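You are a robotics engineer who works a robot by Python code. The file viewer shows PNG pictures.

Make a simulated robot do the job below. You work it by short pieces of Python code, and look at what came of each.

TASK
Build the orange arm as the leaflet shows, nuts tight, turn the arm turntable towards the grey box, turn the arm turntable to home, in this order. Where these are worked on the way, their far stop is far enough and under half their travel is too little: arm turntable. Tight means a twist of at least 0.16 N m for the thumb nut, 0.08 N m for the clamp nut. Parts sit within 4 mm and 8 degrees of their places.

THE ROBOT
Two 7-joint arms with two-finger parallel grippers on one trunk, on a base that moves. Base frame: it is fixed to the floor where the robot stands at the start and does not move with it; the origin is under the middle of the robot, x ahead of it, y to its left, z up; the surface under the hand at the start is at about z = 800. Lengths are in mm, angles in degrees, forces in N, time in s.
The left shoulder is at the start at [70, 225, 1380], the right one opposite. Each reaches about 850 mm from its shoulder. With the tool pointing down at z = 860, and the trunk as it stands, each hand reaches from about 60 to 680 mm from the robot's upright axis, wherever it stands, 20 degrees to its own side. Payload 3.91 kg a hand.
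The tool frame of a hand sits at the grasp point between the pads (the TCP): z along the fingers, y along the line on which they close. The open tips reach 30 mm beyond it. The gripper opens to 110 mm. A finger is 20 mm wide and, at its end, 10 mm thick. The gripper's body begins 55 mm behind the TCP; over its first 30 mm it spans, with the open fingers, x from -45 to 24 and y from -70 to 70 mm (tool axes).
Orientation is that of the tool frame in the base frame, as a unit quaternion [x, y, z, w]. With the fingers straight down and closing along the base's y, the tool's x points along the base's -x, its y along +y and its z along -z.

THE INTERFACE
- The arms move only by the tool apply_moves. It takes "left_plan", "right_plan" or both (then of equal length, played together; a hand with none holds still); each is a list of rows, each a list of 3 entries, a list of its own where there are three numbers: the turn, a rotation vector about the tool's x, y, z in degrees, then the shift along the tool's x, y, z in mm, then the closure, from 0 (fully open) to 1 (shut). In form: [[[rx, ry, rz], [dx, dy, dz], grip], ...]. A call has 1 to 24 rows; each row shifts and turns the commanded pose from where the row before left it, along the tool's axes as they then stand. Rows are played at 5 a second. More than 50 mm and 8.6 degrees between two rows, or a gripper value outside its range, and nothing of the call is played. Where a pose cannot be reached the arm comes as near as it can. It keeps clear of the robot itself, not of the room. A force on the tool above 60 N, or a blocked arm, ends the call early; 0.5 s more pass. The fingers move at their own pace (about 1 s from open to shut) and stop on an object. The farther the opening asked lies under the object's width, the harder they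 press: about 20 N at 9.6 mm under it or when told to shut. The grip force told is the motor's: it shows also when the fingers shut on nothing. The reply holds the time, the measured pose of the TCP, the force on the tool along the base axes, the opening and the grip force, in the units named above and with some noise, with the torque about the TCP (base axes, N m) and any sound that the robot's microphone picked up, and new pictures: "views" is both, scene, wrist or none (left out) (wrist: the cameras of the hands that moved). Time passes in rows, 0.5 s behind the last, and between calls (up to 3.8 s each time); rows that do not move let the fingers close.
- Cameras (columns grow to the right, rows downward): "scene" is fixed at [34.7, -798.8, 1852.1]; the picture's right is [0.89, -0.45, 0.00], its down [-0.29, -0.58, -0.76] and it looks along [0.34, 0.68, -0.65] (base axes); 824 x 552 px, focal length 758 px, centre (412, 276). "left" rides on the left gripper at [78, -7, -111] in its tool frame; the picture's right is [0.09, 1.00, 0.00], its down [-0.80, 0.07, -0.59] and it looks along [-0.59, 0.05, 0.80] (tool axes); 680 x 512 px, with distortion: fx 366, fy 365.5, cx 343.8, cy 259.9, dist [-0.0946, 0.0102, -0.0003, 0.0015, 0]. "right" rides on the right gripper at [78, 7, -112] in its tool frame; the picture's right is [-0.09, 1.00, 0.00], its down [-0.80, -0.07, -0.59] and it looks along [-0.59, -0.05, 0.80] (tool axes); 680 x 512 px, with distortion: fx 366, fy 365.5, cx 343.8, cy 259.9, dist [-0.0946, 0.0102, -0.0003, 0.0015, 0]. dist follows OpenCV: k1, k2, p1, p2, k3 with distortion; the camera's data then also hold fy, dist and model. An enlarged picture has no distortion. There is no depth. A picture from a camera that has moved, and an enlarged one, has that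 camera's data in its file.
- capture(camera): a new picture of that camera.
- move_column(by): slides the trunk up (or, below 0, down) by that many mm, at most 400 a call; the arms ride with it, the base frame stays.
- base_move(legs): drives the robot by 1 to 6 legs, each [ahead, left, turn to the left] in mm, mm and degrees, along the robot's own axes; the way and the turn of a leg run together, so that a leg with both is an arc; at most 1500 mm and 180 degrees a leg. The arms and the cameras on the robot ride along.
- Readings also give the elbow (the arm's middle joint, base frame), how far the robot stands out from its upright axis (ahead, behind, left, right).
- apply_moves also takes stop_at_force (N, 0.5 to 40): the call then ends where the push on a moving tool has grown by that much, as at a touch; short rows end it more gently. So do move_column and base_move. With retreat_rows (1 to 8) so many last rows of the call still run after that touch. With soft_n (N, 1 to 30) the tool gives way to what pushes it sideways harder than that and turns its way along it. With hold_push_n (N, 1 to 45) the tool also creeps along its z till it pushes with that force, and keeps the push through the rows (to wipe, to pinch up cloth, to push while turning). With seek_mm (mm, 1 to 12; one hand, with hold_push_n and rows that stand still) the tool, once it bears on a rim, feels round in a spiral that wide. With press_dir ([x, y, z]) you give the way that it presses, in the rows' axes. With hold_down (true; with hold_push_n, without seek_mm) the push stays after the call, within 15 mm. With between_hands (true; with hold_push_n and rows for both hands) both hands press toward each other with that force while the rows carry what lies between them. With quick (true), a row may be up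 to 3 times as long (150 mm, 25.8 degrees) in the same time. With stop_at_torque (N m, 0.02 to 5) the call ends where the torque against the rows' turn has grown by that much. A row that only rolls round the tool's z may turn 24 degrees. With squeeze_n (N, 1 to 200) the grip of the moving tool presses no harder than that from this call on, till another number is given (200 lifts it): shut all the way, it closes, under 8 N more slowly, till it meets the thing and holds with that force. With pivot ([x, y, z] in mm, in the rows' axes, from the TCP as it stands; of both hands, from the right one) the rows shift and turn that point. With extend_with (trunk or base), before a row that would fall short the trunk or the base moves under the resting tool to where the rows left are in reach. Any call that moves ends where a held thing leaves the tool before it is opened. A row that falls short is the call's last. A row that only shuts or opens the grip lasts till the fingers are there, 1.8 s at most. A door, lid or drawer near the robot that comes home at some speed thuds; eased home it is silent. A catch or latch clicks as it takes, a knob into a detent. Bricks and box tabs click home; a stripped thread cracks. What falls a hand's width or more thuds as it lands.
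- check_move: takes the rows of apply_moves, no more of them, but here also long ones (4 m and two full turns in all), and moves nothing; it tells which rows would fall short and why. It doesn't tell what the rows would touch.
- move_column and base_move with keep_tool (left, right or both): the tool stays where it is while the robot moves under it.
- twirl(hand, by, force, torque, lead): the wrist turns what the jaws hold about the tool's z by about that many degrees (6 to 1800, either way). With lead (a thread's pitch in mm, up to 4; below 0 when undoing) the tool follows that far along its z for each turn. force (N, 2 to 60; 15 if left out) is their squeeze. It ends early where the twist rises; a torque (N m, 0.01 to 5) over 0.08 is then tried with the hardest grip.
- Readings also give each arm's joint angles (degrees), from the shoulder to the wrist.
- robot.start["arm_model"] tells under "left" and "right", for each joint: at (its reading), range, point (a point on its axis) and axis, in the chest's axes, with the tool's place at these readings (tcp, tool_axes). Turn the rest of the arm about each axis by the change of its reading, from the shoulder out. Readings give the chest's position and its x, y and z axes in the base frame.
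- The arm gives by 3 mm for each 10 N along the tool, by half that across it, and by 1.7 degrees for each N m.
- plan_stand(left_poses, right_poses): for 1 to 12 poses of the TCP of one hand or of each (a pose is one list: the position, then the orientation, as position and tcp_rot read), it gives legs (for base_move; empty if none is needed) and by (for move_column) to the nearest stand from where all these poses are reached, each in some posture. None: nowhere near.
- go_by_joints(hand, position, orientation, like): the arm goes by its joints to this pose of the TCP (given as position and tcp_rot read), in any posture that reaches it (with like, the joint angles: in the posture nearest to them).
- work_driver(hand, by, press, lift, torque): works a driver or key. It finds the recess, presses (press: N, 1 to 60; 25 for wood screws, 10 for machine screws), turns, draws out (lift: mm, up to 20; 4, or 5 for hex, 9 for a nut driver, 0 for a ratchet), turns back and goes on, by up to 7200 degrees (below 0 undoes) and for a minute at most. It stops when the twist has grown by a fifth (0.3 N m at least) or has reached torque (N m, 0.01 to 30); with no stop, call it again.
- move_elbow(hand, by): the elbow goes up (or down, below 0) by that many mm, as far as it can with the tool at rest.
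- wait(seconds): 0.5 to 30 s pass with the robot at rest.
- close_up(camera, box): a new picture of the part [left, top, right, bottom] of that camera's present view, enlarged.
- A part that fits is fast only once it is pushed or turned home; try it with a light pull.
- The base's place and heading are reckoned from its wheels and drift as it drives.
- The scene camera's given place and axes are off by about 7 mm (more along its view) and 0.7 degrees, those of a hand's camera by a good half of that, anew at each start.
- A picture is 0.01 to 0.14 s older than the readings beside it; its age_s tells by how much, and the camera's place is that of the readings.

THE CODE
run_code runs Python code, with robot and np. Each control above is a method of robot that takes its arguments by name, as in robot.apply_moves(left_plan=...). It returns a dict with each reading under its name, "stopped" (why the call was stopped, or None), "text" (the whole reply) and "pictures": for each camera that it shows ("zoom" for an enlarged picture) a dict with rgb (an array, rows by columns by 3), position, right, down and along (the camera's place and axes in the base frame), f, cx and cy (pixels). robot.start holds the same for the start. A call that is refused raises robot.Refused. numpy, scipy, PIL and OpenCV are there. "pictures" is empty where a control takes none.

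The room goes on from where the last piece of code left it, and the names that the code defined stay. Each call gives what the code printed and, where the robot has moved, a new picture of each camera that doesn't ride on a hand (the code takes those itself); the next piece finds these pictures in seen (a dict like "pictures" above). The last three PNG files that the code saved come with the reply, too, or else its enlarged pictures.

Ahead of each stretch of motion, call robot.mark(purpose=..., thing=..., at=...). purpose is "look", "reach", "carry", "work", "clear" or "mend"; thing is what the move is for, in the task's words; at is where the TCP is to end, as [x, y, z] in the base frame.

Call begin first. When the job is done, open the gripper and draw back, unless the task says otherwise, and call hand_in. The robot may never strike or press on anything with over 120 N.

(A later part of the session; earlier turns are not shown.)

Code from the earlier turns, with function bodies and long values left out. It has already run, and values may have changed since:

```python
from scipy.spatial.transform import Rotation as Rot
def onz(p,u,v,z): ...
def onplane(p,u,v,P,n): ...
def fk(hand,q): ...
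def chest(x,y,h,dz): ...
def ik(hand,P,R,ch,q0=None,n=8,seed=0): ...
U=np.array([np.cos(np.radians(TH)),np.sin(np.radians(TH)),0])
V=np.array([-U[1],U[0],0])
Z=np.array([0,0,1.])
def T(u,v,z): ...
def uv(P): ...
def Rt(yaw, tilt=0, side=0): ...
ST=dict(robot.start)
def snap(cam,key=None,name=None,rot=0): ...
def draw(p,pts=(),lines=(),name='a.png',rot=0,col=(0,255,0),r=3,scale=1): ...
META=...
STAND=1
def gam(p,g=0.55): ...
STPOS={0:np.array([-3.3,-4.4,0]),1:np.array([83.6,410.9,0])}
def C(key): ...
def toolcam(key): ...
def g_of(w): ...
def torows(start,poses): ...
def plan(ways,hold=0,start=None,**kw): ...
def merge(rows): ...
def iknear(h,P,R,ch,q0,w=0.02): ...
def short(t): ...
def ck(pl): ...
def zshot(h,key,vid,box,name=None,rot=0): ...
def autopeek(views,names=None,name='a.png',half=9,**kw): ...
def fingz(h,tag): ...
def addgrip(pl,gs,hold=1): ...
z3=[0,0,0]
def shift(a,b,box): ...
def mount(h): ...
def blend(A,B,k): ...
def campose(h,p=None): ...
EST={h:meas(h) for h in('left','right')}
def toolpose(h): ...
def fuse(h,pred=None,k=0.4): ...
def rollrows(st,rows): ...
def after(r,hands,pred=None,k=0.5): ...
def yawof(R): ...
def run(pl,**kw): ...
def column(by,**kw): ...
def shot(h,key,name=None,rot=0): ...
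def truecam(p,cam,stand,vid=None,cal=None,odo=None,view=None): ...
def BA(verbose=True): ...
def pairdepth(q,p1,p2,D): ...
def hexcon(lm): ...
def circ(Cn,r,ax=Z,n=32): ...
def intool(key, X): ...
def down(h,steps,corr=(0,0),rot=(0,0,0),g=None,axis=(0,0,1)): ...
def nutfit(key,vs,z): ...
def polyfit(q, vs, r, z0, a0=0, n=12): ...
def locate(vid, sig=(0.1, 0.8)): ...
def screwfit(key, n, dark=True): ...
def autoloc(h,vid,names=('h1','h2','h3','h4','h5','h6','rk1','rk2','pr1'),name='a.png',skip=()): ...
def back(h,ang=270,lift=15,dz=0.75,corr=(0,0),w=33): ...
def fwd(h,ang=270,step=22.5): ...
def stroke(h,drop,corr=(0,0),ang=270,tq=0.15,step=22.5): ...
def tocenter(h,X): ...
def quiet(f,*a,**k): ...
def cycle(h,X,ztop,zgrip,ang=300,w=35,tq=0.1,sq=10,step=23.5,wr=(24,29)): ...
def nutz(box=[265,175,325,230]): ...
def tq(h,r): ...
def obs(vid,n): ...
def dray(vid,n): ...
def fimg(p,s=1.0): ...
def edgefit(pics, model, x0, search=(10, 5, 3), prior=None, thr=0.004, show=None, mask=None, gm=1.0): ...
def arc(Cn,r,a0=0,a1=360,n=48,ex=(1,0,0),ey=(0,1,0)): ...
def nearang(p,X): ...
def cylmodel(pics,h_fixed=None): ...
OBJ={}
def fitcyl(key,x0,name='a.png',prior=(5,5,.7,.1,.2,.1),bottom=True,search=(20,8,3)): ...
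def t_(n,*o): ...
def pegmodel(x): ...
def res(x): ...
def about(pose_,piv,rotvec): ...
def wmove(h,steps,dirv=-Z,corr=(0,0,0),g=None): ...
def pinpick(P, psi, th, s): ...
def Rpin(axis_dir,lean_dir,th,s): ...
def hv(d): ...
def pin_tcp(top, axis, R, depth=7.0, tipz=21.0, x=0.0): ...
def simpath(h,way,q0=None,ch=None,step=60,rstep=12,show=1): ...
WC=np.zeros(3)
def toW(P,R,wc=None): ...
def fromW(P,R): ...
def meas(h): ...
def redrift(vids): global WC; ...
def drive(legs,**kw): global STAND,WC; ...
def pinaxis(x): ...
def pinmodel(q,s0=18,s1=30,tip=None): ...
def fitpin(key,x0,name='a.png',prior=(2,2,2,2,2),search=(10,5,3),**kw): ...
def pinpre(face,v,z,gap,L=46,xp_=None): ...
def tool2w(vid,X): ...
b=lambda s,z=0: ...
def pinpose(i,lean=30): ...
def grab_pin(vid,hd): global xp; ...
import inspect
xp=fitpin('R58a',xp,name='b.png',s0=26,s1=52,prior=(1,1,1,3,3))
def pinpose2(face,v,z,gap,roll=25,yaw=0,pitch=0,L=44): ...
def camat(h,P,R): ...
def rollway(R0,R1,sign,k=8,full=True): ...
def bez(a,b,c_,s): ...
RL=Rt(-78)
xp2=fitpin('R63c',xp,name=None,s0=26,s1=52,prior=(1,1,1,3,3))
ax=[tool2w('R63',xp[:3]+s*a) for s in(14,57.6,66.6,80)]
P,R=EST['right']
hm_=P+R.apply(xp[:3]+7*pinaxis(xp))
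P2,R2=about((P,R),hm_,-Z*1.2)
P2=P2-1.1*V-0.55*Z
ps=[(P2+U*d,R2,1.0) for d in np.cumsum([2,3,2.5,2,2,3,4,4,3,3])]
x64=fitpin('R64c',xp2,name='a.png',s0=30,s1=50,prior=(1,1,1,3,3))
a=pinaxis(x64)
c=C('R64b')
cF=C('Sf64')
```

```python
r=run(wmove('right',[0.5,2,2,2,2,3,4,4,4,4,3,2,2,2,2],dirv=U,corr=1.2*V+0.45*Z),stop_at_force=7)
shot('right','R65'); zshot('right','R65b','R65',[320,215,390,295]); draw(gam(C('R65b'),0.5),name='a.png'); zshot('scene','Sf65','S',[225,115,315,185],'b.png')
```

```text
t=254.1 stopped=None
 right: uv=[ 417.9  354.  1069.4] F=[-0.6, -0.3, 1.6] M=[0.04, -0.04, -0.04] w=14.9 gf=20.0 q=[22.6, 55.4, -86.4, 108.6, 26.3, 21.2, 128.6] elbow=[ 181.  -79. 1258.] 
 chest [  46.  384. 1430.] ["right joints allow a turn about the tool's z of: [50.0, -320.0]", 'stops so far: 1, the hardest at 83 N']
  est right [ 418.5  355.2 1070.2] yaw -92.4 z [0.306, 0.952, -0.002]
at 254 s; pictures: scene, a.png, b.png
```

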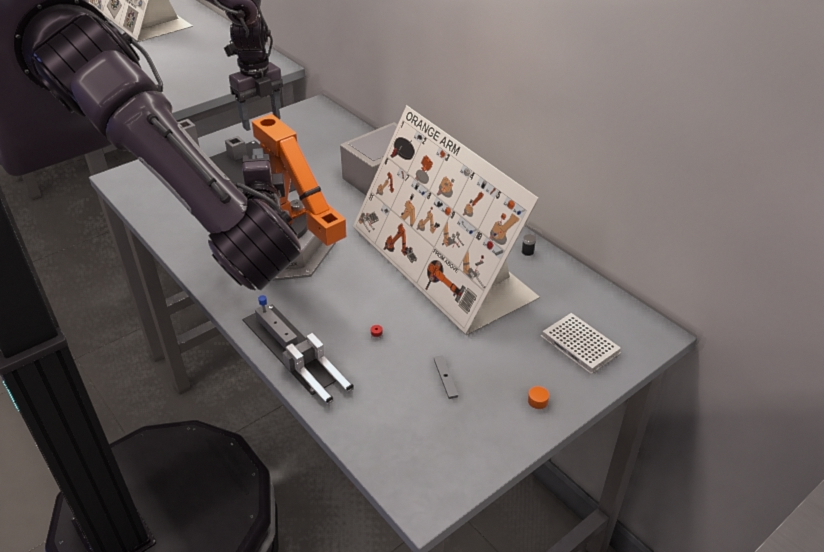

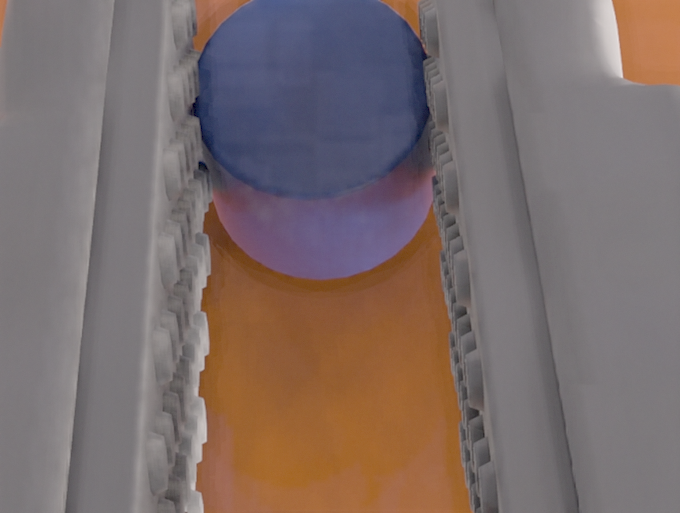

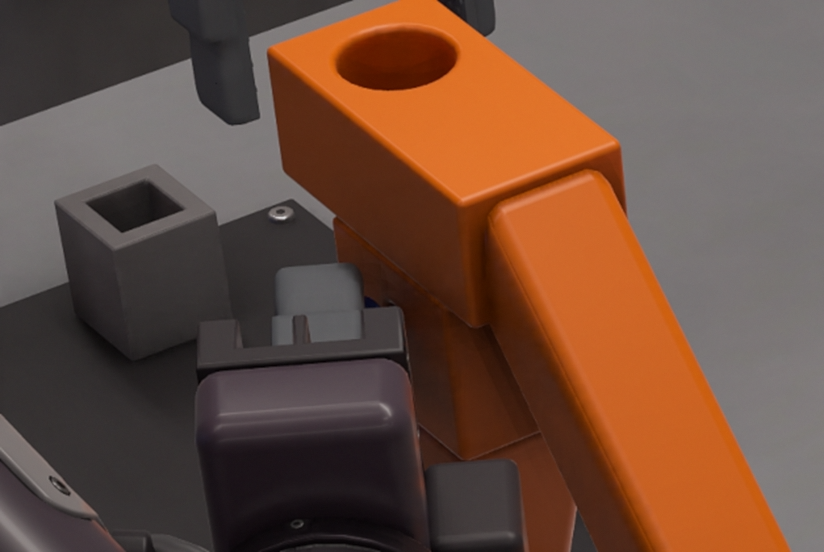

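```python
r=run(wmove('right',[1.5,1.2,1,1,1,1,1],dirv=U),stop_at_force=7)
shot('right','R66'); zshot('right','R66b','R66',[320,215,390,295]); zshot('scene','Sf66','S',[250,135,290,170],'b.png')
shot('left','L66'); autoloc('left','L66',name=None); zshot('left','L66a','L66',[250,85,430,240]); draw(gam(C('L66a'),.6),name='a.png')
```

```text
t=255.7 stopped=None
 right: uv=[ 426.7  353.8 1072.7] F=[-3.4, -1.8, 1.5] M=[0.01, 0.02, 0.01] w=14.9 gf=20.3 q=[23.3, 55.0, -85.7, 107.9, 25.3, 21.1, 129.4] elbow=[ 184.  -78. 1259.] 
 chest [  46.  383. 1429.] ["right joints allow a turn about the tool's z of: [50.0, -320.0]", 'stops so far: 1, the hardest at 83 N']
  est right [ 425.8  355.3 1071. ] yaw -84.8 z [0.305, 0.952, -0.003]
view [-0.03 -0.01 -0.01  0.31  0.27  0.17] res [-0.3  0.4  0.3 -0.3]
at 256 s; pictures: scene, b.png, a.png
```

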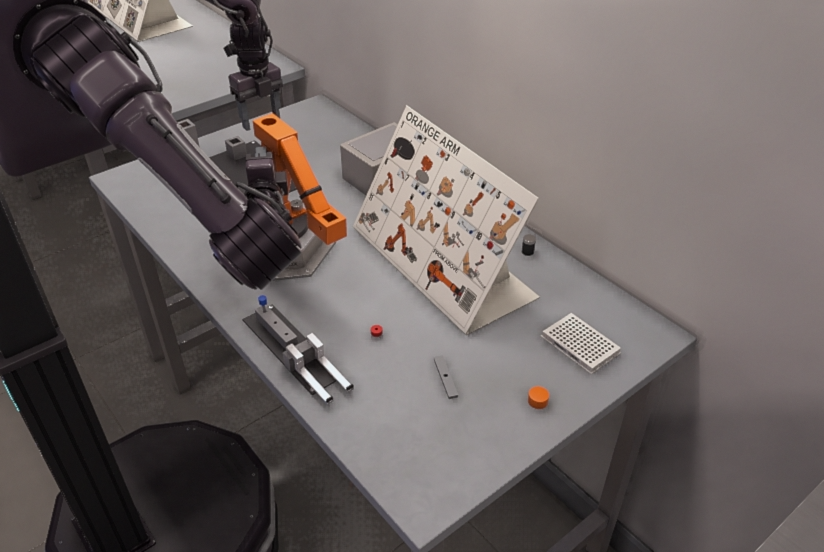

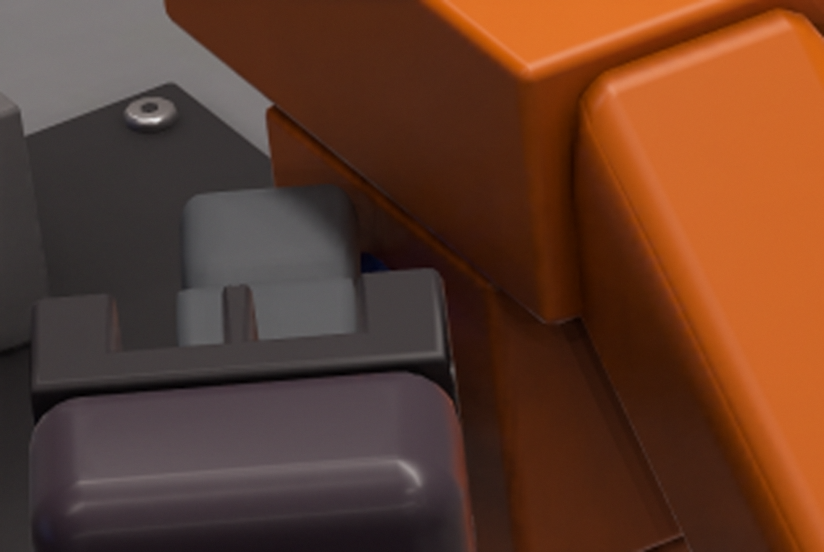

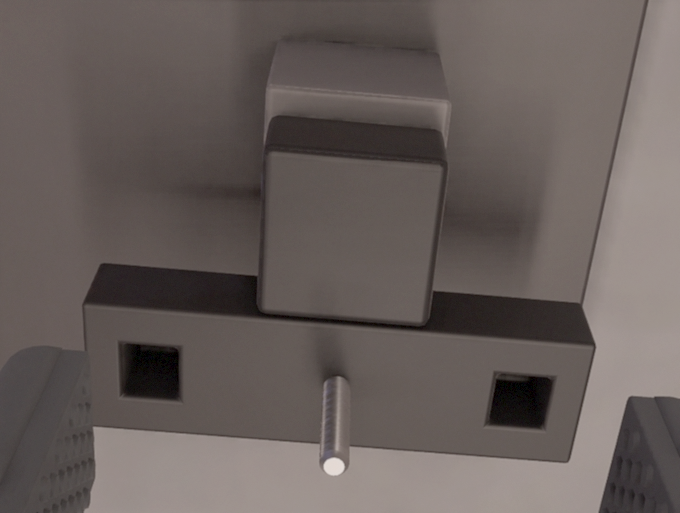

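```python
a_,b_=C('L66a'),C('R55h')
HB={}
for n,p1,p2 in[('body +v-u',(266,149),(531,289)),('body +v+u',(446,163),(436,351)),('body -v+u',(430,325),(299,358)),('body -v-u',(258,311),(381,299)),('bar +v-u',(84,305),(476,218)),('bar +v+u',(594,344),(215,417)),('bar -v+u',(569,461),(108,422)),('bar bot +v-u',(102,264),(440,133)),('stud',(334,466),(312,459)),('studfoot',(337,386),(266,338)),('holeA +v-u',(120,341),(415,240)),('holeA -v+u',(183,401),(316,272)),('holeB +v-u',(494,372),(224,390)),('holeB -v+u',(547,430),(149,410)),('body bot +v-u',(270,116),(497,210)),('rack top +v-u',(267,85),(520,198))]:
    HB[n]=t_(n,(a_,*p1),(b_,*p2))
```

```text
body +v-u [577.9 684.9 869.7] [0.1, 0.1]
body +v+u [612.3 685.2 869.4] [0.1, 0.1]
body -v+u [613.  652.2 868.5] [0.7, 0.7]
body -v-u [577.6 651.9 869.4] [0.1, 0.1]
bar +v-u [541.6 650.  868.8] [0.1, 0.1]
bar +v+u [648.7 650.  868.8] [0.6, 0.6]
bar -v+u [648.9 621.4 868.1] [0.1, 0.1]
bar bot +v-u [541.6 650.6 847.9] [0.2, 0.2]
stud [595.  635.3 900.9] [0.1, 0.1]
studfoot [595.3 635.9 869.1] [0.3, 0.3]
holeA +v-u [548.9 642.4 869. ] [0.1, 0.1]
holeA -v+u [562.  629.3 868.5] [0.0, 0.0]
holeB +v-u [628.5 642.2 869.1] [0.2, 0.2]
holeB -v+u [642.3 629.1 868.2] [0.2, 0.2]
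body bot +v-u [577.5 685.3 849. ] [0.2, 0.2]
rack top +v-u [576.5 690.6 846.8] [0.3, 0.3]
at 256 s; pictures: none, as the robot has not moved
```

```python
cS=C('S0'); snap('scene','Snow'); META['Snow']=META['S0']
zshot('scene','Sb','S',[0,300,300,552]); draw(gam(C('Sb'),.45),name='a.png')
zshot('scene','Sb2','S',[380,330,720,552]); draw(gam(C('Sb2'),.45),name='b.png')
draw(gam(C('L59'),.5),name='c.png')
print(ST['text'] if 'text' in ST else '')
for px in[(420,552),(696,340),(90,178),(322,95)]: print(uv(onz(cS,*px,800.3)).round())
```

```text
time_s: 0.0
left_position: [358.2, 498.9, 1107.0]
left_tcp_rot: [-0.001, 1.0, 0.0, -0.001]
left_contact_force: [-0.8, -0.7, 0.4]
left_moment: [0.01, -0.03, 0.02]
left_width: 109.9
left_gripper_force: 0.0
left_joint angles: [7.5, 105.5, -21.7, 106.8, -72.2, 10.6, 104.6]
left_elbow: [77.8, 516.3, 1453.9]
right_position: [482.9, 90.8, 1208.0]
right_tcp_rot: [0.0, 1.0, 0.0, 0.0]
right_contact_force: [0.0, 0.0, 0.0]
right_moment: [-0.03, 0.01, 0.0]
right_width: 110.2
right_gripper_force: 0.1
right_joint angles: [133.3, -12.5, -129.4, 81.2, -44.9, 48.3, -171.3]
right_elbow: [291.2, -145.2, 1567.7]
trunk travel left (down, up): [-875.0, 65.0]
robot x, y, heading: [-3.3, -4.4, 0.1]
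stands out: [528.0, 265.0, 586.0, 287.0]
chest position: [4.2, 4.7, 1379.6]
chest axes: [[1.0, 0.0, -0.0034], [0.0, 1.0, -0.0028], [0.0034, 0.0028, 1.0]]
[ 247. -333.  800.]
[ 940. -331.  800.]
[252. 962. 800.]
[947. 961. 800.]
at 256 s; pictures: a.png, b.png, c.png
```

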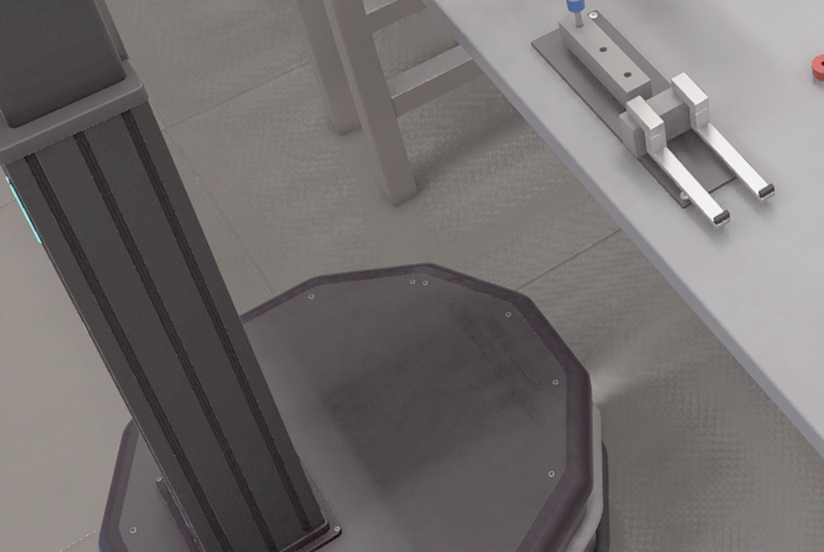

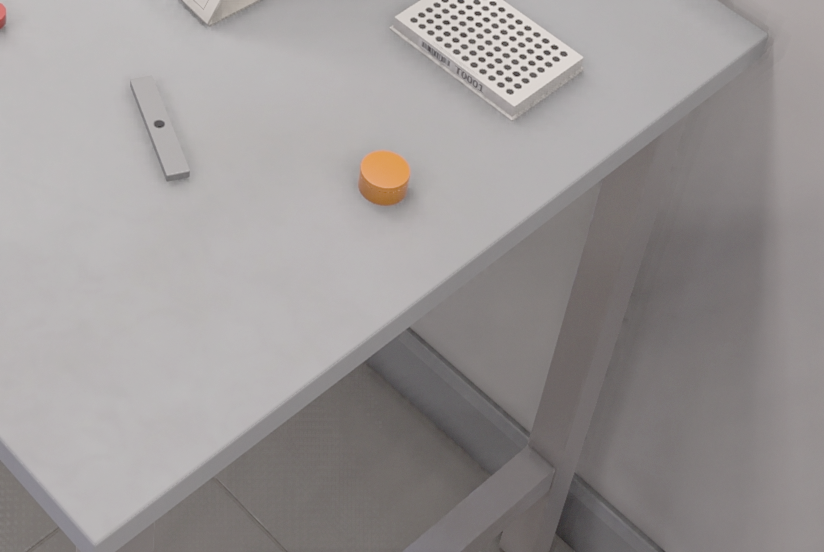

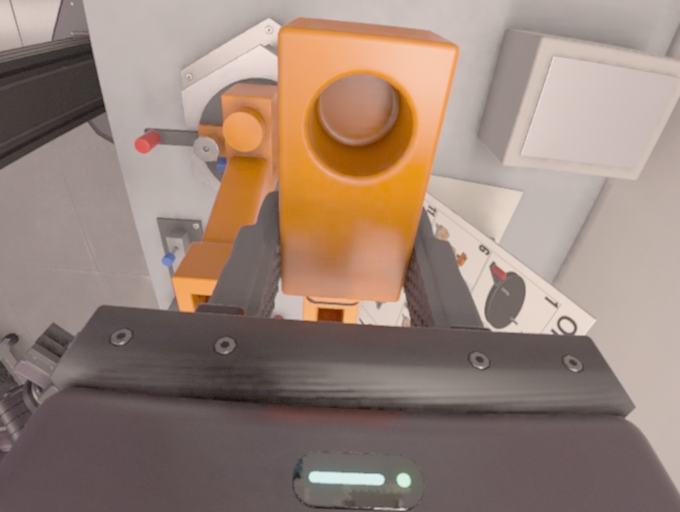

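```python
c=C('Sb'); ring=[(311,297),(419,282),(508,314),(555,382),(551,474),(133,530)]
for z_ in(150,200,250,300):
    X=np.array([uv(onz(c,*p,z_))[:2] for p in ring]); A=np.c_[2*X,np.ones(6)]; s=np.linalg.lstsq(A,(X**2).sum(1),rcond=None)[0]
    print(z_,s[:2].round(),np.sqrt(s[2]+s[:2]@s[:2]).round(),'col',uv(onz(c,328,527,z_+10)).round(),uv(onz(c,160,480,z_+10)).round())
print('leg',uv(onz(c,400,205,0)).round())
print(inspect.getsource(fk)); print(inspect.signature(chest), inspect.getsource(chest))
LTL=t_('leaf TL',(C('S0'),407,106),(C('L59'),595,321),(C('R59'),191,175))
LTR=onz(C('S0'),537,197,LTL[2]); print(uv(LTR))
LBL=onz(C('S0'),353,231,802); LBR=onz(C('S0'),469,333,802); print(uv(LBL),uv(LBR))
```

```text
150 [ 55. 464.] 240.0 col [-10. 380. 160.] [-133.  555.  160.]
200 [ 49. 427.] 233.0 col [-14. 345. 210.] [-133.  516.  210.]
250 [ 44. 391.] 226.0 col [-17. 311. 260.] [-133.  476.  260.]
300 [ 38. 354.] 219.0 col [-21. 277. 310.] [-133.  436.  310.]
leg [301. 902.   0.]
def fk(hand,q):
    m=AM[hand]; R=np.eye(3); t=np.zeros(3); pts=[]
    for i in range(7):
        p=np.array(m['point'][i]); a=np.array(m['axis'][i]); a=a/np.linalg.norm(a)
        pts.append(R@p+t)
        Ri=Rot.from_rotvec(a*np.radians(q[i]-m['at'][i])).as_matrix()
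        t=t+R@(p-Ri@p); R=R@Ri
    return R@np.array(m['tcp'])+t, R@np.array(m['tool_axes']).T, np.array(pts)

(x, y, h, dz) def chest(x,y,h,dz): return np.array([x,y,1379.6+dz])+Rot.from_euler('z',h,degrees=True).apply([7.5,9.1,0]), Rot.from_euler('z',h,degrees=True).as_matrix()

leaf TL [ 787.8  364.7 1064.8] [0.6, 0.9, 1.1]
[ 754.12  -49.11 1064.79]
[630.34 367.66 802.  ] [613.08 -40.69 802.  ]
at 256 s; pictures: none, as the robot has not moved
```

```python
LTR=T(762,-48,1062)
gs=np.array([[a*(b*LTL+(1-b)*LTR)+(1-a)*(b*LBL+(1-b)*LBR) for a in np.linspace(0,1,25)] for b in np.linspace(0,1,40)]).reshape(-1,3)
def segd(A,B,X):
    d=B-A; t=np.clip((X-A)@d/(d@d),0,1); return np.linalg.norm(X-A-t[:,None]*d,axis=1).min()
def chuv(u,v,hd,z): return T(u,v,z),Rot.from_euler('z',12+hd,degrees=True).as_matrix()
p,r_,pts=fk('right',ST['right_joint angles']); print(np.linalg.norm(np.diff(pts,axis=0),axis=1).round(), pts.round())
def tiltto(yaw,heading,ang):
    # tool down with yaw, its rear leaning toward heading (rel. u) by ang
    return Rot.from_rotvec(np.cross(Z,hv(heading))*ang,degrees=True)*Rt(yaw)
M2=OBJ['mot2']; print(uv(M2[:3]))
for (u_,v_,hd,cz) in[(275,130,0,1330),(275,130,0,1280),(275,60,10,1300),(275,100,15,1330),(275,130,20,1330)]:
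  for yaw,head,ang in[(12,0,0),(-78,0,0),(-168,0,0),(102,0,0),(-78,-90,20),(102,-90,20)]:
    R=tiltto(yaw,head,ang); P=M2[:3]-R.apply([0,0,21]); chs=chuv(u_,v_,hd,cz)
    e,m,q,el=ik('right',P,R,chs,n=4)
    print((u_,v_,hd,cz),(yaw,head,ang),e,round(m),q.round(),'elbow',uv(el[3]).round(),'clear',round(segd(el[3],el[5],gs)))
```

```text
[ 70.  90. 211. 286.  75.  55.] [[  65. -159.    0.]
 [  65. -229.   -0.]
 [  86. -302.  -48.]
 [ 142. -463. -173.]
 [ 236. -247. -336.]
 [ 285. -195. -356.]
 [ 312. -147. -356.]]
[883.93  63.71 839.68]
(275, 130, 0, 1330) (12, 0, 0) 0.0 17 [ 50.  -5. -21.  27. -44. -72.  60.] elbow [ 582.  -63. 1155.] clear 28
(275, 130, 0, 1330) (-78, 0, 0) 0.0 17 [ 50.  -5. -20.  28. -44. -73. 150.] elbow [ 582.  -63. 1154.] clear 27
(275, 130, 0, 1330) (-168, 0, 0) 0.0 4 [ 74. -18. 135.  19.  52.  38.  69.] elbow [ 614.  -18. 1236.] clear 56
(275, 130, 0, 1330) (102, 0, 0) 0.0 16 [ 46.  -6. -16.  34. -34. -78. -41.] elbow [ 567.  -59. 1136.] clear 20
(275, 130, 0, 1330) (-78, -90, 20) 0.0 19 [ 52.  -0. -13.  22. -59. -55. 152.] elbow [ 589.  -94. 1161.] clear 25
(275, 130, 0, 1330) (102, -90, 20) 0.0 26 [  75.    5. -120.   34.  -45.   31.   43.] elbow [ 628. -107. 1243.] clear 57
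(275, 130, 0, 1280) (12, 0, 0) 0.0 14 [ 61.  -4. -32.  22. -69. -63.  87.] elbow [ 609.  -68. 1149.] clear 29
(275, 130, 0, 1280) (-78, 0, 0) 0.0 15 [ 46.  -7. -10.  42. -47. -87. 149.] elbow [ 567.  -59. 1086.] clear 3
(275, 130, 0, 1280) (-168, 0, 0) 0.0 15 [  83.   -7. -131.   33.  -60.   28.  -40.] elbow [ 633.  -47. 1233.] clear 59
(275, 130, 0, 1280) (102, 0, 0) 0.0 15 [ 46.  -7. -11.  41. -48. -86. -30.] elbow [ 569.  -59. 1088.] clear 3
(275, 130, 0, 1280) (-78, -90, 20) 0.0 28 [  79.   11. -109.   43.  -55.   23. -141.] elbow [ 632. -137. 1216.] clear 51
(275, 130, 0, 1280) (102, -90, 20) 0.0 32 [  81.   11. -114.   45.  -51.   26.   43.] elbow [ 633. -137. 1224.] clear 54
(275, 60, 10, 1300) (12, 0, 0) 0.0 15 [ 51.   0. -22.  33. -68. -71.  90.] elbow [ 621. -105. 1128.] clear 23
(275, 60, 10, 1300) (-78, 0, 0) 0.0 16 [  83.    0. -130.   41.  -57.   24. -120.] elbow [ 669.  -88. 1254.] clear 73
(275, 60, 10, 1300) (-168, 0, 0) 0.0 17 [  79.    1. -115.   35.  -66.   14.  -41.] elbow [ 665.  -91. 1233.] clear 67
(275, 60, 10, 1300) (102, 0, 0) 0.0 18 [ 40.  -4.  -8.  47. -45. -87. -27.] elbow [ 581.  -94. 1085.] clear 3
(275, 60, 10, 1300) (-78, -90, 20) 0.0 18 [  65.   19.  -77.   46.  -65.   -3. -150.] elbow [ 653. -186. 1180.] clear 53
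(275, 60, 10, 1300) (102, -90, 20) 0.0 34 [  79.   19. -112.   54.  -47.   19.   52.] elbow [ 671. -186. 1237.] clear 69
(275, 100, 15, 1330) (12, 0, 0) 0.0 9 [ 63.  18. -75.  41. -74. -21. 121.] elbow [ 669. -110. 1202.] clear 59
(275, 100, 15, 1330) (-78, 0, 0) 0.0 22 [ 28.   0.  -1.  61. -24. -89. 129.] elbow [ 552.  -62. 1076.] clear 4
(275, 100, 15, 1330) (-168, 0, 0) 0.0 23 [  78.   17. -116.   50.  -60.   10.  -37.] elbow [ 690.  -99. 1262.] clear 79
(275, 100, 15, 1330) (102, 0, 0) 0.0 25 [  80.   17. -120.   51.  -58.   12.   55.] elbow [ 691.  -97. 1268.] clear 81
(275, 100, 15, 1330) (-78, -90, 20) 0.0 21 [ 31.   1.  19.  54. -62. -78. 150.] elbow [ 566.  -71. 1083.] clear 6
(275, 100, 15, 1330) (102, -90, 20) 0.0 29 [  78.   31. -117.   61.  -40.   19.   53.] elbow [ 683. -174. 1266.] clear 77
(275, 130, 20, 1330) (12, 0, 0) 0.0 14 [ 68.  34. -91.  58. -69.  -8. 133.] elbow [ 693. -120. 1231.] clear 73
(275, 130, 20, 1330) (-78, 0, 0) 0.0 22 [ 23.   3.  10.  68. -33. -92. 133.] elbow [ 548.  -36. 1062.] clear 3
(275, 130, 20, 1330) (-168, 0, 0) 0.0 26 [  80.   31. -117.   62.  -57.    7.  -35.] elbow [ 707. -106. 1275.] clear 85
(275, 130, 20, 1330) (102, 0, 0) 0.0 25 [  80.   31. -117.   62.  -58.    7.   55.] elbow [ 707. -106. 1275.] clear 85
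(275, 130, 20, 1330) (-78, -90, 20) 0.0 19 [ 26.  -3.  37.  64. -58. -88. 135.] elbow [ 553.  -10. 1068.] clear 4
(275, 130, 20, 1330) (102, -90, 20) 0.0 32 [  77.   45. -114.   69.  -41.   16.   49.] elbow [ 688. -174. 1270.] clear 78
at 256 s; pictures: none, as the robot has not moved
```

```python
EST['right']=meas('right')
HG=T(595.0,666,880.0)
robot.mark(purpose='reach',thing='black head (left hand); right hand lets go of pin 2',at=HG.round().tolist())
P,R=EST['right']; g=g_of(34)
pl=plan({'left':[(T(595.3,667,925),RL,g_of(56)),(HG,RL,g_of(54))]},step=22,n=7,hold=1)
pr_=plan({'right':[(P-U*14-V*8,R,g),(P-U*45-V*35,R,g)]},n=5,rad=10)['right_plan']
pl['right_plan']=[[z3,z3,g]]*3+[[a,b,g] for a,b,_ in pr_]
r=run(pl)
shot('left','L67','a.png'); shot('right','R67'); zshot('right','R67a','R67',[280,130,480,280],'b.png'); zshot('scene','Sf67','S',[250,135,290,170],'c.png')
```

```text
t=258.5 stopped=None
 left: uv=[597.5 664.5 877.8] F=[0.9, 0.0, -0.1] M=[0.01, 0.0, 0.02] w=54.4 gf=0.1 q=[71.9, 23.9, -125.9, 47.4, -45.8, 13.5, 34.7] elbow=[ 379.  714. 1333.]
 right: uv=[ 383.3  319.4 1073.3] F=[-0.2, 0.7, -0.3] M=[0.01, 0.0, -0.02] w=33.7 gf=0.0 q=[18.3, 62.6, -87.1, 113.0, 28.9, 25.3, 127.0] elbow=[ 157.  -99. 1284.] 
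 chest [  47.  383. 1430.] ["left joints allow a turn about the tool's z of: [220.0, -360.0]", "right joints allow a turn about the tool's z of: [50.0, -310.0]", 'stops so far: 1, the hardest at 83 N']
  est left [595.4 666.3 879. ] yaw -78.1 z [-0.001, 0.002, -1.0]
  est right [ 383.1  321.5 1072.7] yaw -78.9 z [0.305, 0.952, -0.004]
at 259 s; pictures: scene, a.png, b.png, c.png
```

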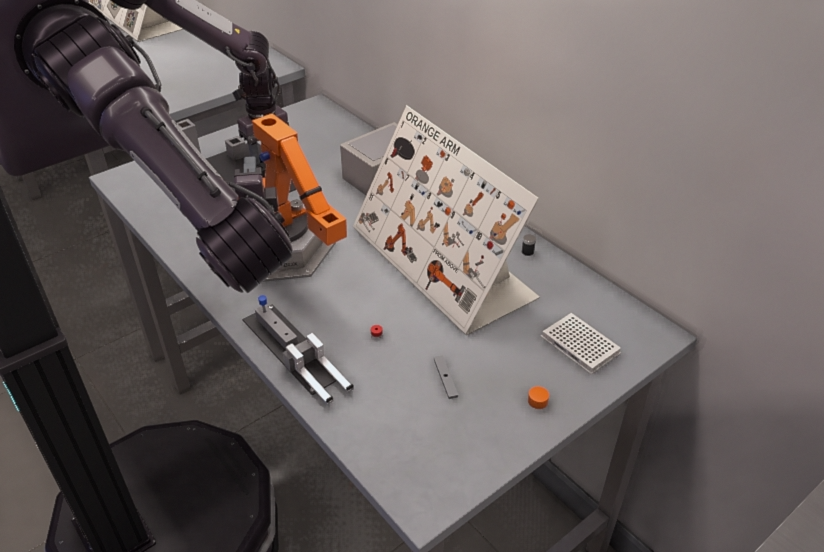

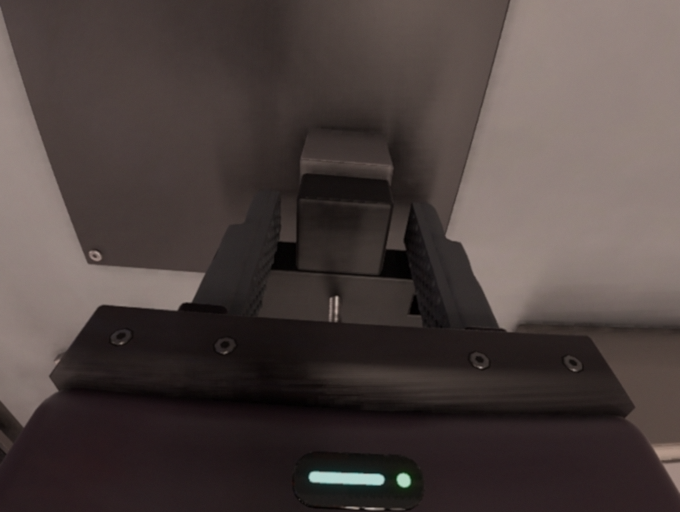

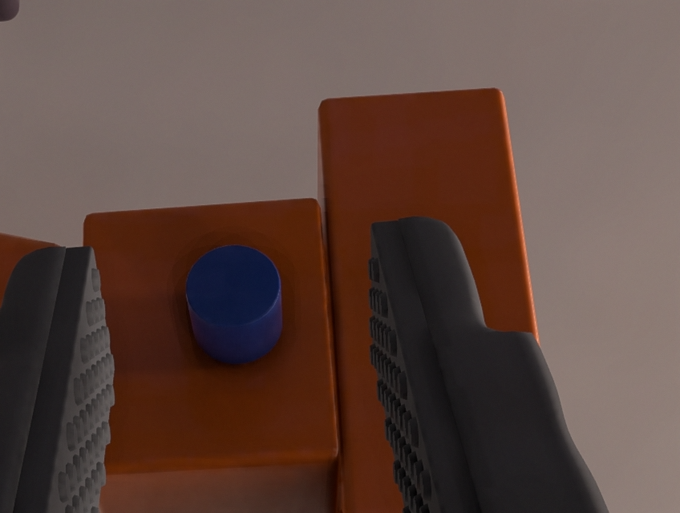

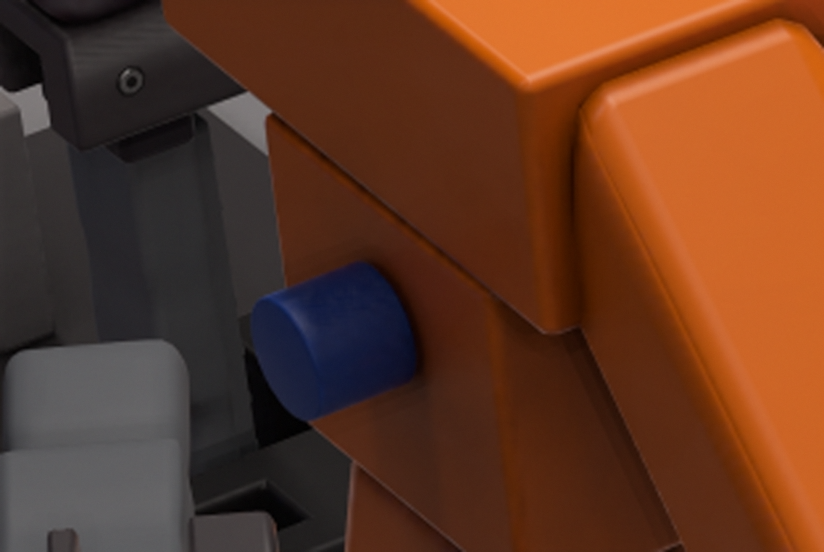

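```python
zshot('left','L67a','L67',[270,150,420,300]); draw(gam(C('L67a'),.5),name='a.png')
q=toolcam('L67a')
def rectmodel(x):
    # body top: centre x,y,z ; yaw
    c=np.array(x[:3]); Rz=Rot.from_euler('z',x[3],degrees=True); hx,hy=16.9,17.6
    P=[c+Rz.apply([sx*hx,sy*hy,0]) for sx,sy in[(1,-1),(1,1),(-1,1),(-1,-1),(1,-1)]]
    return [np.linspace(P[i]*.9+P[i+1]*.1,P[i]*.1+P[i+1]*.9,16) for i in range(4)]
x,e,nn=edgefit([q],rectmodel,[2.3,0,9.7,0],search=(14,6,3),show='b.png',gm=.5,thr=0.002); print(x,e,nn)
print(intool('L67',T(595.2,668.5,869.3)))
```

```text
[ 1.8  -1.07  7.89 -0.38] 0.44 64
[ 2.23 -0.23  9.66]
at 259 s; pictures: a.png, b.png
```

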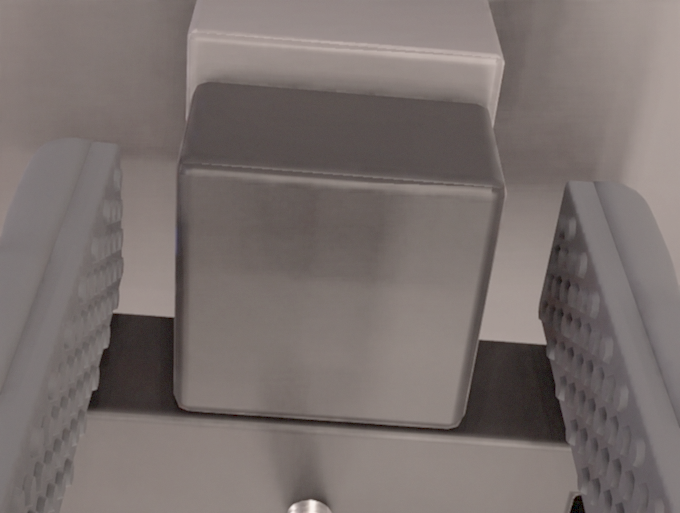

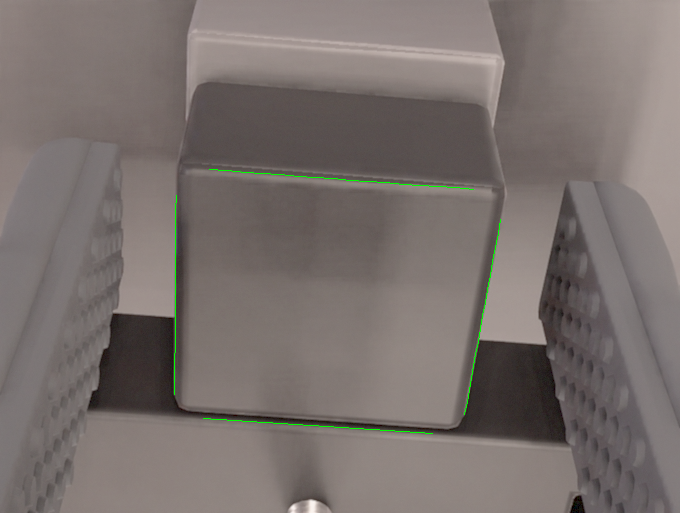

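```python
robot.mark(purpose='reach',thing='black head (left hand); motor 2 (right hand)',at=(HG+2.5*Z).round().tolist())
pl=plan({'right':[(T(340,230,1085),Rot.from_rotvec(hv(162)*30,degrees=True)*EST['right'][1],g_of(40)),(T(300,20,1110),Rt(20),g_of(48))]},rad=50)
print((Rot.from_rotvec(hv(162)*30,degrees=True)*EST['right'][1]).apply([0,0,1]).round(2))
n=len(pl['right_plan'])
pl['left_plan']=[[[0,0,-0.3],[0,-1.0,-2.5],g_of(54)],[z3,z3,g_of(54)]]+[[z3,z3,1.0]]*(n-2)
ck(pl)
```

```text
[ 0.29  0.82 -0.49]
14 every row is in reach
at 259 s; pictures: scene
```

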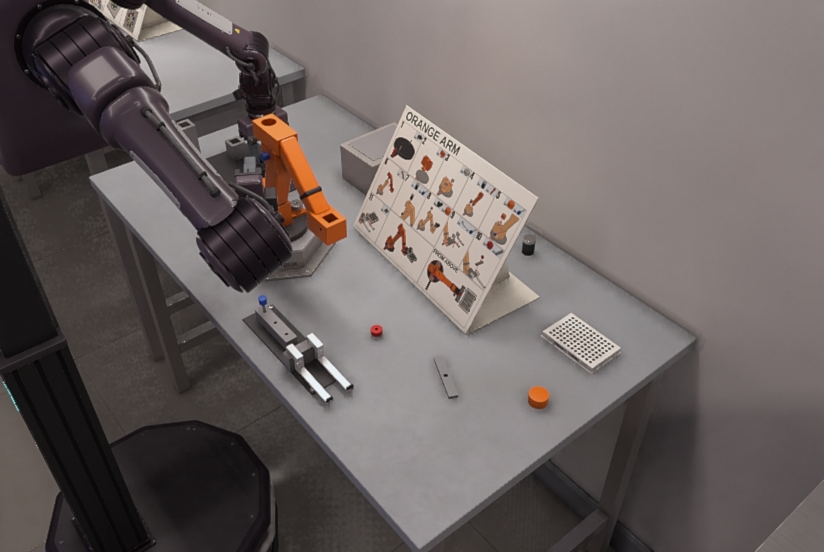

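```python
pl=plan({'right':[(T(340,225,1085),Rot.from_rotvec(hv(162)*30,degrees=True)*EST['right'][1],g_of(40)),(T(290,-70,1090),Rt(20),g_of(48))]},rad=50)
n=len(pl['right_plan'])
pl['left_plan']=[[[0,0,-0.3],[0,-1.0,-2.5],g_of(54)],[z3,z3,g_of(54)]]+[[z3,z3,1.0]]*(n-2)
if ck(pl):
    r=run(pl)
    shot('left','L68'); zshot('left','L68a','L68',[270,150,420,300])
    xh,e,nn=edgefit([toolcam('L68a')],rectmodel,[1.8,0,10.4,0],search=(14,6,3),show='b.png',gm=.5,thr=0.002); print(xh,e,nn)
    shot('right','R68','a.png')
```

```text
14 every row is in reach
t=262.3 stopped=None
 right: uv=[ 286.4  -72.4 1087.8] F=[0.4, -0.7, -0.4] M=[0.02, 0.01, -0.02] w=47.6 gf=0.1 q=[21.8, 116.2, -59.1, 127.1, -48.0, 0.5, 100.9] elbow=[  74. -120. 1545.]
 left: uv=[596.2 664.1 882.4] F=[-0.3, -0.1, -0.2] M=[-0.01, -0.02, -0.01] w=35.3 gf=19.9 q=[72.1, 24.6, -125.5, 48.3, -45.9, 13.0, 35.0] elbow=[ 377.  717. 1333.] 
 chest [  47.  382. 1431.] ["left joints allow a turn about the tool's z of: [220.0, -360.0]", "right joints allow a turn about the tool's z of: [70.0, -290.0]", 'stops so far: 1, the hardest at 83 N']
  est right [ 286.9  -71.9 1087.5] yaw 20.0 z [0.001, 0.001, -1.0]
  est left [594.4 666.3 881.8] yaw -77.8 z [-0.0, 0.002, -1.0]
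[ 1.59  0.01 11.7  -0.54] 0.42 64
at 262 s; pictures: scene, b.png, a.png
```

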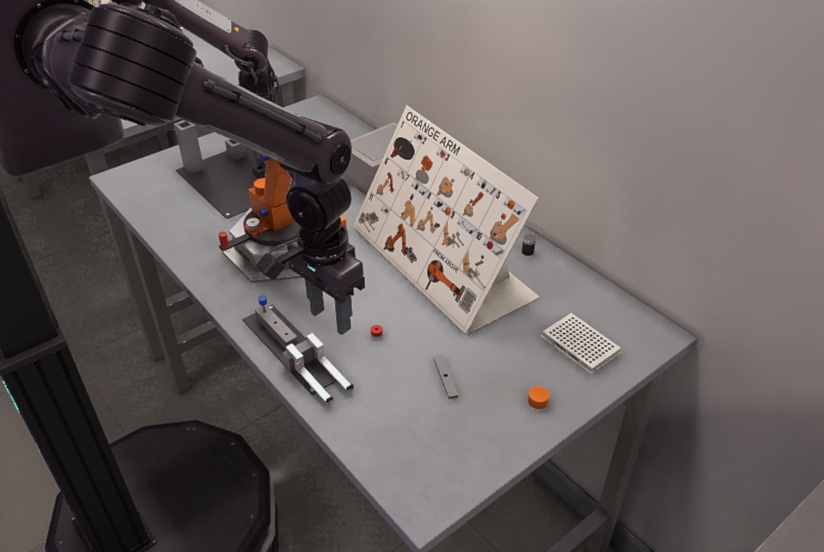

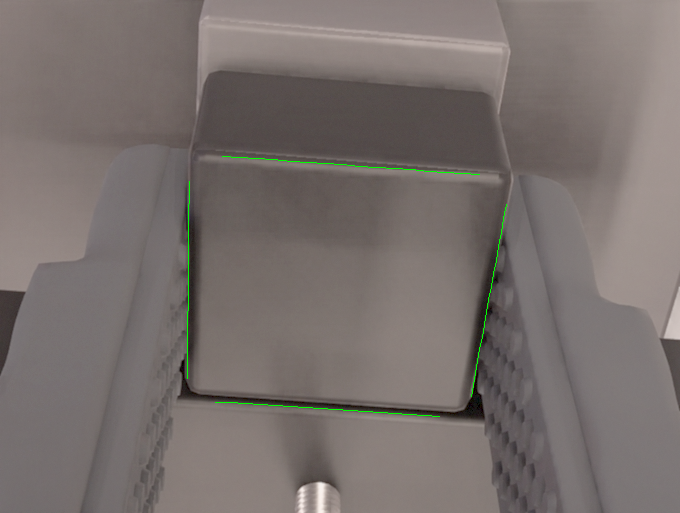

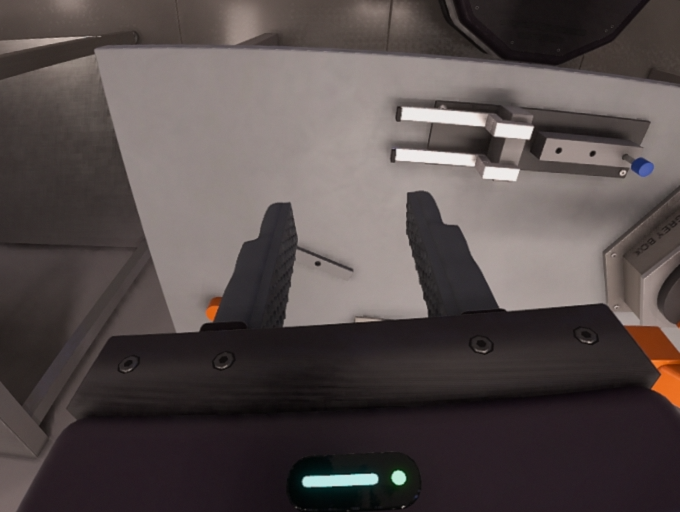

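```python
quiet(autoloc,'right','R68',name=None); zshot('right','R68f','R68',[380,85,560,200],'a.png'); zshot('scene','Sfork','S',[275,320,365,410],'b.png')
robot.mark(purpose='carry',thing='black head',at=T(590,675,1090).round().tolist())
r=run(wmove('left',[3,5,8,10,12],dirv=Z),stop_at_force=12)
if not r['stopped']:
    r=run(plan({'left':[(T(594,668,980),RL,1.0),(T(585,680,1090),RL,1.0)]}))
    shot('left','L69'); zshot('left','L69a','L69',[270,150,420,300])
    xh,e,nn=edgefit([toolcam('L69a')],rectmodel,xh,search=(8,4,3),gm=.5,thr=0.002); print(xh,e,nn)
    quiet(autoloc,'left','L69',name=None); zshot('left','L69r','L69',[280,40,420,170],'c.png')
```

```text
t=264.6 stopped=None
 left: uv=[596.6 663.4 920.3] F=[-1.0, 0.0, -1.2] M=[-0.01, -0.04, 0.02] w=35.3 gf=19.8 q=[77.6, 29.4, -123.9, 57.5, -49.8, 10.3, 35.9] elbow=[ 376.  738. 1363.] 
 chest [  47.  382. 1431.] ["left joints allow a turn about the tool's z of: [220.0, -360.0]", 'stops so far: 1, the hardest at 83 N']
  est left [594.4 666.3 919.9] yaw -77.8 z [-0.0, 0.002, -1.0]
t=266.2 stopped=None
 left: uv=[ 588.2  678.6 1091.3] F=[0.5, 0.4, -2.4] M=[0.07, 0.01, -0.01] w=35.3 gf=19.9 q=[99.4, 43.6, -120.3, 80.7, -67.3, 10.3, 37.9] elbow=[ 342.  801. 1457.] 
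 chest [  47.  383. 1434.] ["left joints allow a turn about the tool's z of: [220.0, -140.0]", 'stops so far: 1, the hardest at 83 N']
  est left [ 585.5  680.4 1090.4] yaw -77.9 z [0.0, 0.0, -1.0]
[ 1.67  0.01 11.57 -0.56] 0.42 62
at 266 s; pictures: scene, a.png, b.png, c.png
```

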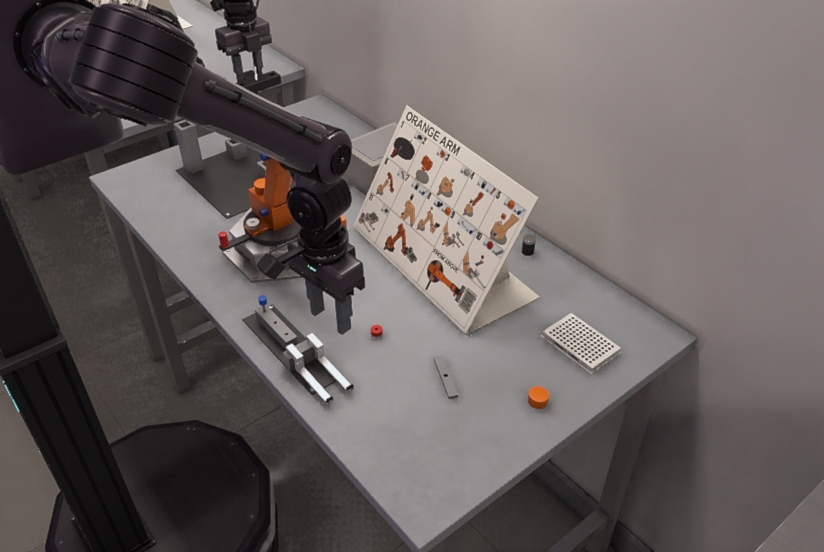

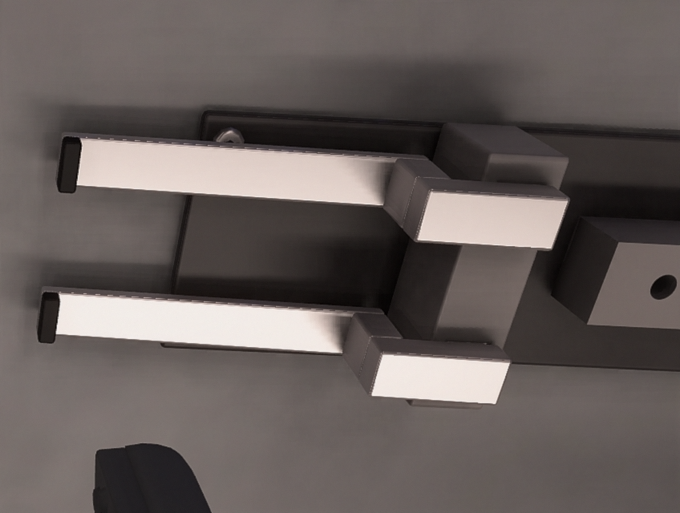

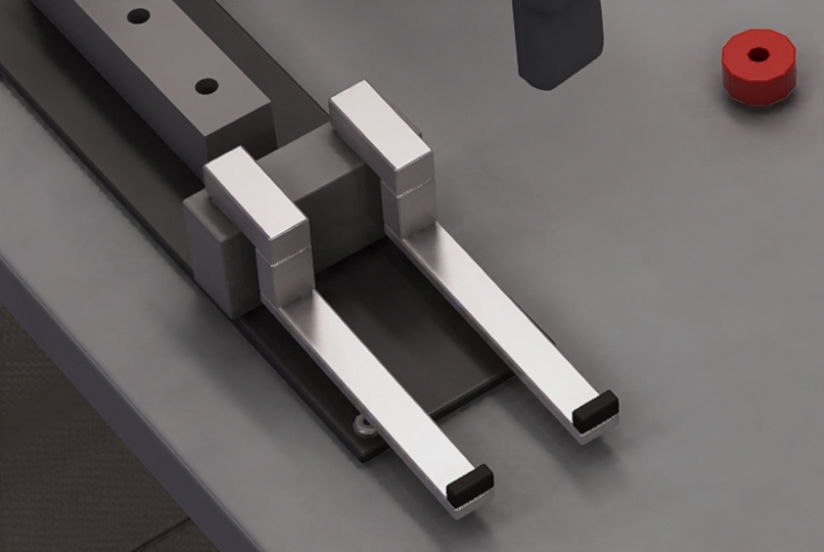

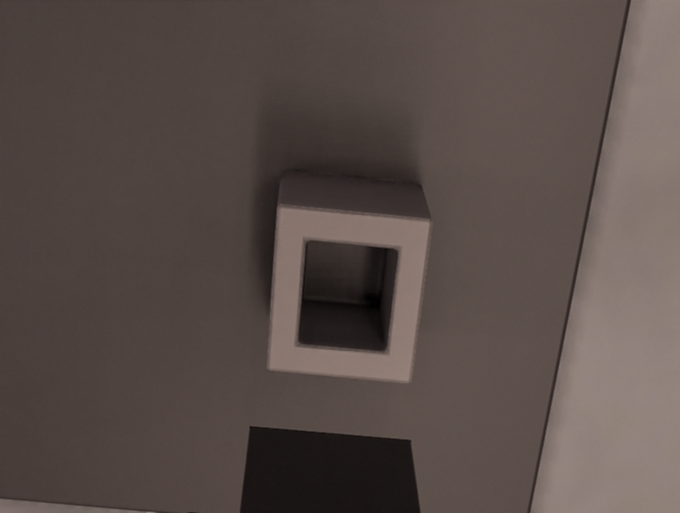

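```python
c=C('L69r'); X=np.array([uv(onz(c,*p,847)) for p in[(304,238),(401,247),(387,353),(295,346)]]); print(X.round(1),X.mean(0).round(1))
PEGH=intool('L68',T(*X.mean(0))); print('peg top in tool',PEGH)
zshot('scene','Sh69','S',[205,40,295,110],'a.png')
print(ST['robot x, y, heading'],uv(STPOS[STAND]),WC)
for (u_,v_,hd,cz) in[(250,170,25,1350),(250,150,22,1350),(240,170,25,1340)]:
    chs=chuv(u_,v_,hd,cz); q=[70,35,-110,70,-60,5,110]; out=[]
    for n,P,R in[('via',T(860,-120,960),Rt(45)),('mot',T(884,64,861),Rt(45)),('place',T(470,397,1190),Rt(110)),('place2',T(470,397,1150),Rt(110)),('cap',T(593,-243,834),Rt(0))]:
        e,q,el=iknear('right',P,R,chs,q); print((u_,v_,hd,cz),n,round(e),q.round(),uv(el[3]).round(),'clear',round(segd(el[3],el[5],gs)))
    e,q,el=iknear('left',T(470,200,1040),RL,chs,[100,10,-110,95,-70,10,90]); print('  left head',round(e),q.round(),uv(el[3]).round())
```

```text
[[583.  683.6 847. ]
 [606.8 683.7 847. ]
 [606.5 658.2 847. ]
 [583.  657.8 847. ]] [594.8 670.8 847. ]
peg top in tool [ 4.43  0.45 34.79]
[-36.3, 382.0, 11.3] [ 43.6  381.16   0.  ] [-0.87  0.17  0.16]
(250, 170, 25, 1350) via 0 [  84.   74. -107.   78.  -67.    3.   87.] [ 616. -224. 1333.] clear 150
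(250, 170, 25, 1350) mot 0 [  71.   42. -105.   58.  -60.    2.  100.] [ 686.  -84. 1269.] clear 79
(250, 170, 25, 1350) place 0 [117.  -7. -91. 102. -80.  25. 128.] [ 622.  151. 1483.] clear 436
(250, 170, 25, 1350) place2 0 [116.  -8. -97. 104. -74.  22. 130.] [ 622.  157. 1476.] clear 415
(250, 170, 25, 1350) cap 0 [  69.  103. -133.  103.  -26.   -7.  120.] [ 481. -301. 1356.] clear 235
  left head 0 [ 100.   -8. -105.  121.  -71.    1.  102.] [ 504.  468. 1399.]
(250, 150, 22, 1350) via 0 [  86.   67. -109.   76.  -67.    3.   90.] [ 622. -236. 1333.] clear 150
(250, 150, 22, 1350) mot 0 [  72.   33. -107.   52.  -60.    4.  101.] [ 681.  -82. 1266.] clear 78
(250, 150, 22, 1350) place 0 [117. -13. -91.  94. -80.  26. 123.] [ 601.  138. 1482.] clear 441
(250, 150, 22, 1350) place2 0 [116. -14. -97.  96. -74.  24. 126.] [ 602.  144. 1473.] clear 419
(250, 150, 22, 1350) cap 0 [  71.   99. -132.  105.  -29.  -10.  123.] [ 477. -327. 1347.] clear 235
  left head 0 [ 101.   -1. -106.  125.  -70.   -0.  103.] [ 511.  466. 1402.]
(240, 170, 25, 1340) via 0 [  86.   73. -108.   75.  -69.    4.   86.] [ 611. -219. 1325.] clear 150
(240, 170, 25, 1340) mot 0 [  73.   41. -105.   56.  -61.    3.   99.] [ 678.  -80. 1264.] clear 77
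(240, 170, 25, 1340) place 0 [118.  -5. -91. 102. -80.  27. 126.] [ 613.  144. 1480.] clear 438
(240, 170, 25, 1340) place2 0 [117.  -6. -97. 103. -74.  24. 129.] [ 613.  150. 1473.] clear 416
(240, 170, 25, 1340) cap 0 [  71.  105. -132.  103.  -30.   -7.  119.] [ 463. -303. 1346.] clear 235
  left head 0 [ 102.   -7. -104.  120.  -71.    3.  101.] [ 492.  470. 1397.]
at 266 s; pictures: a.png
```

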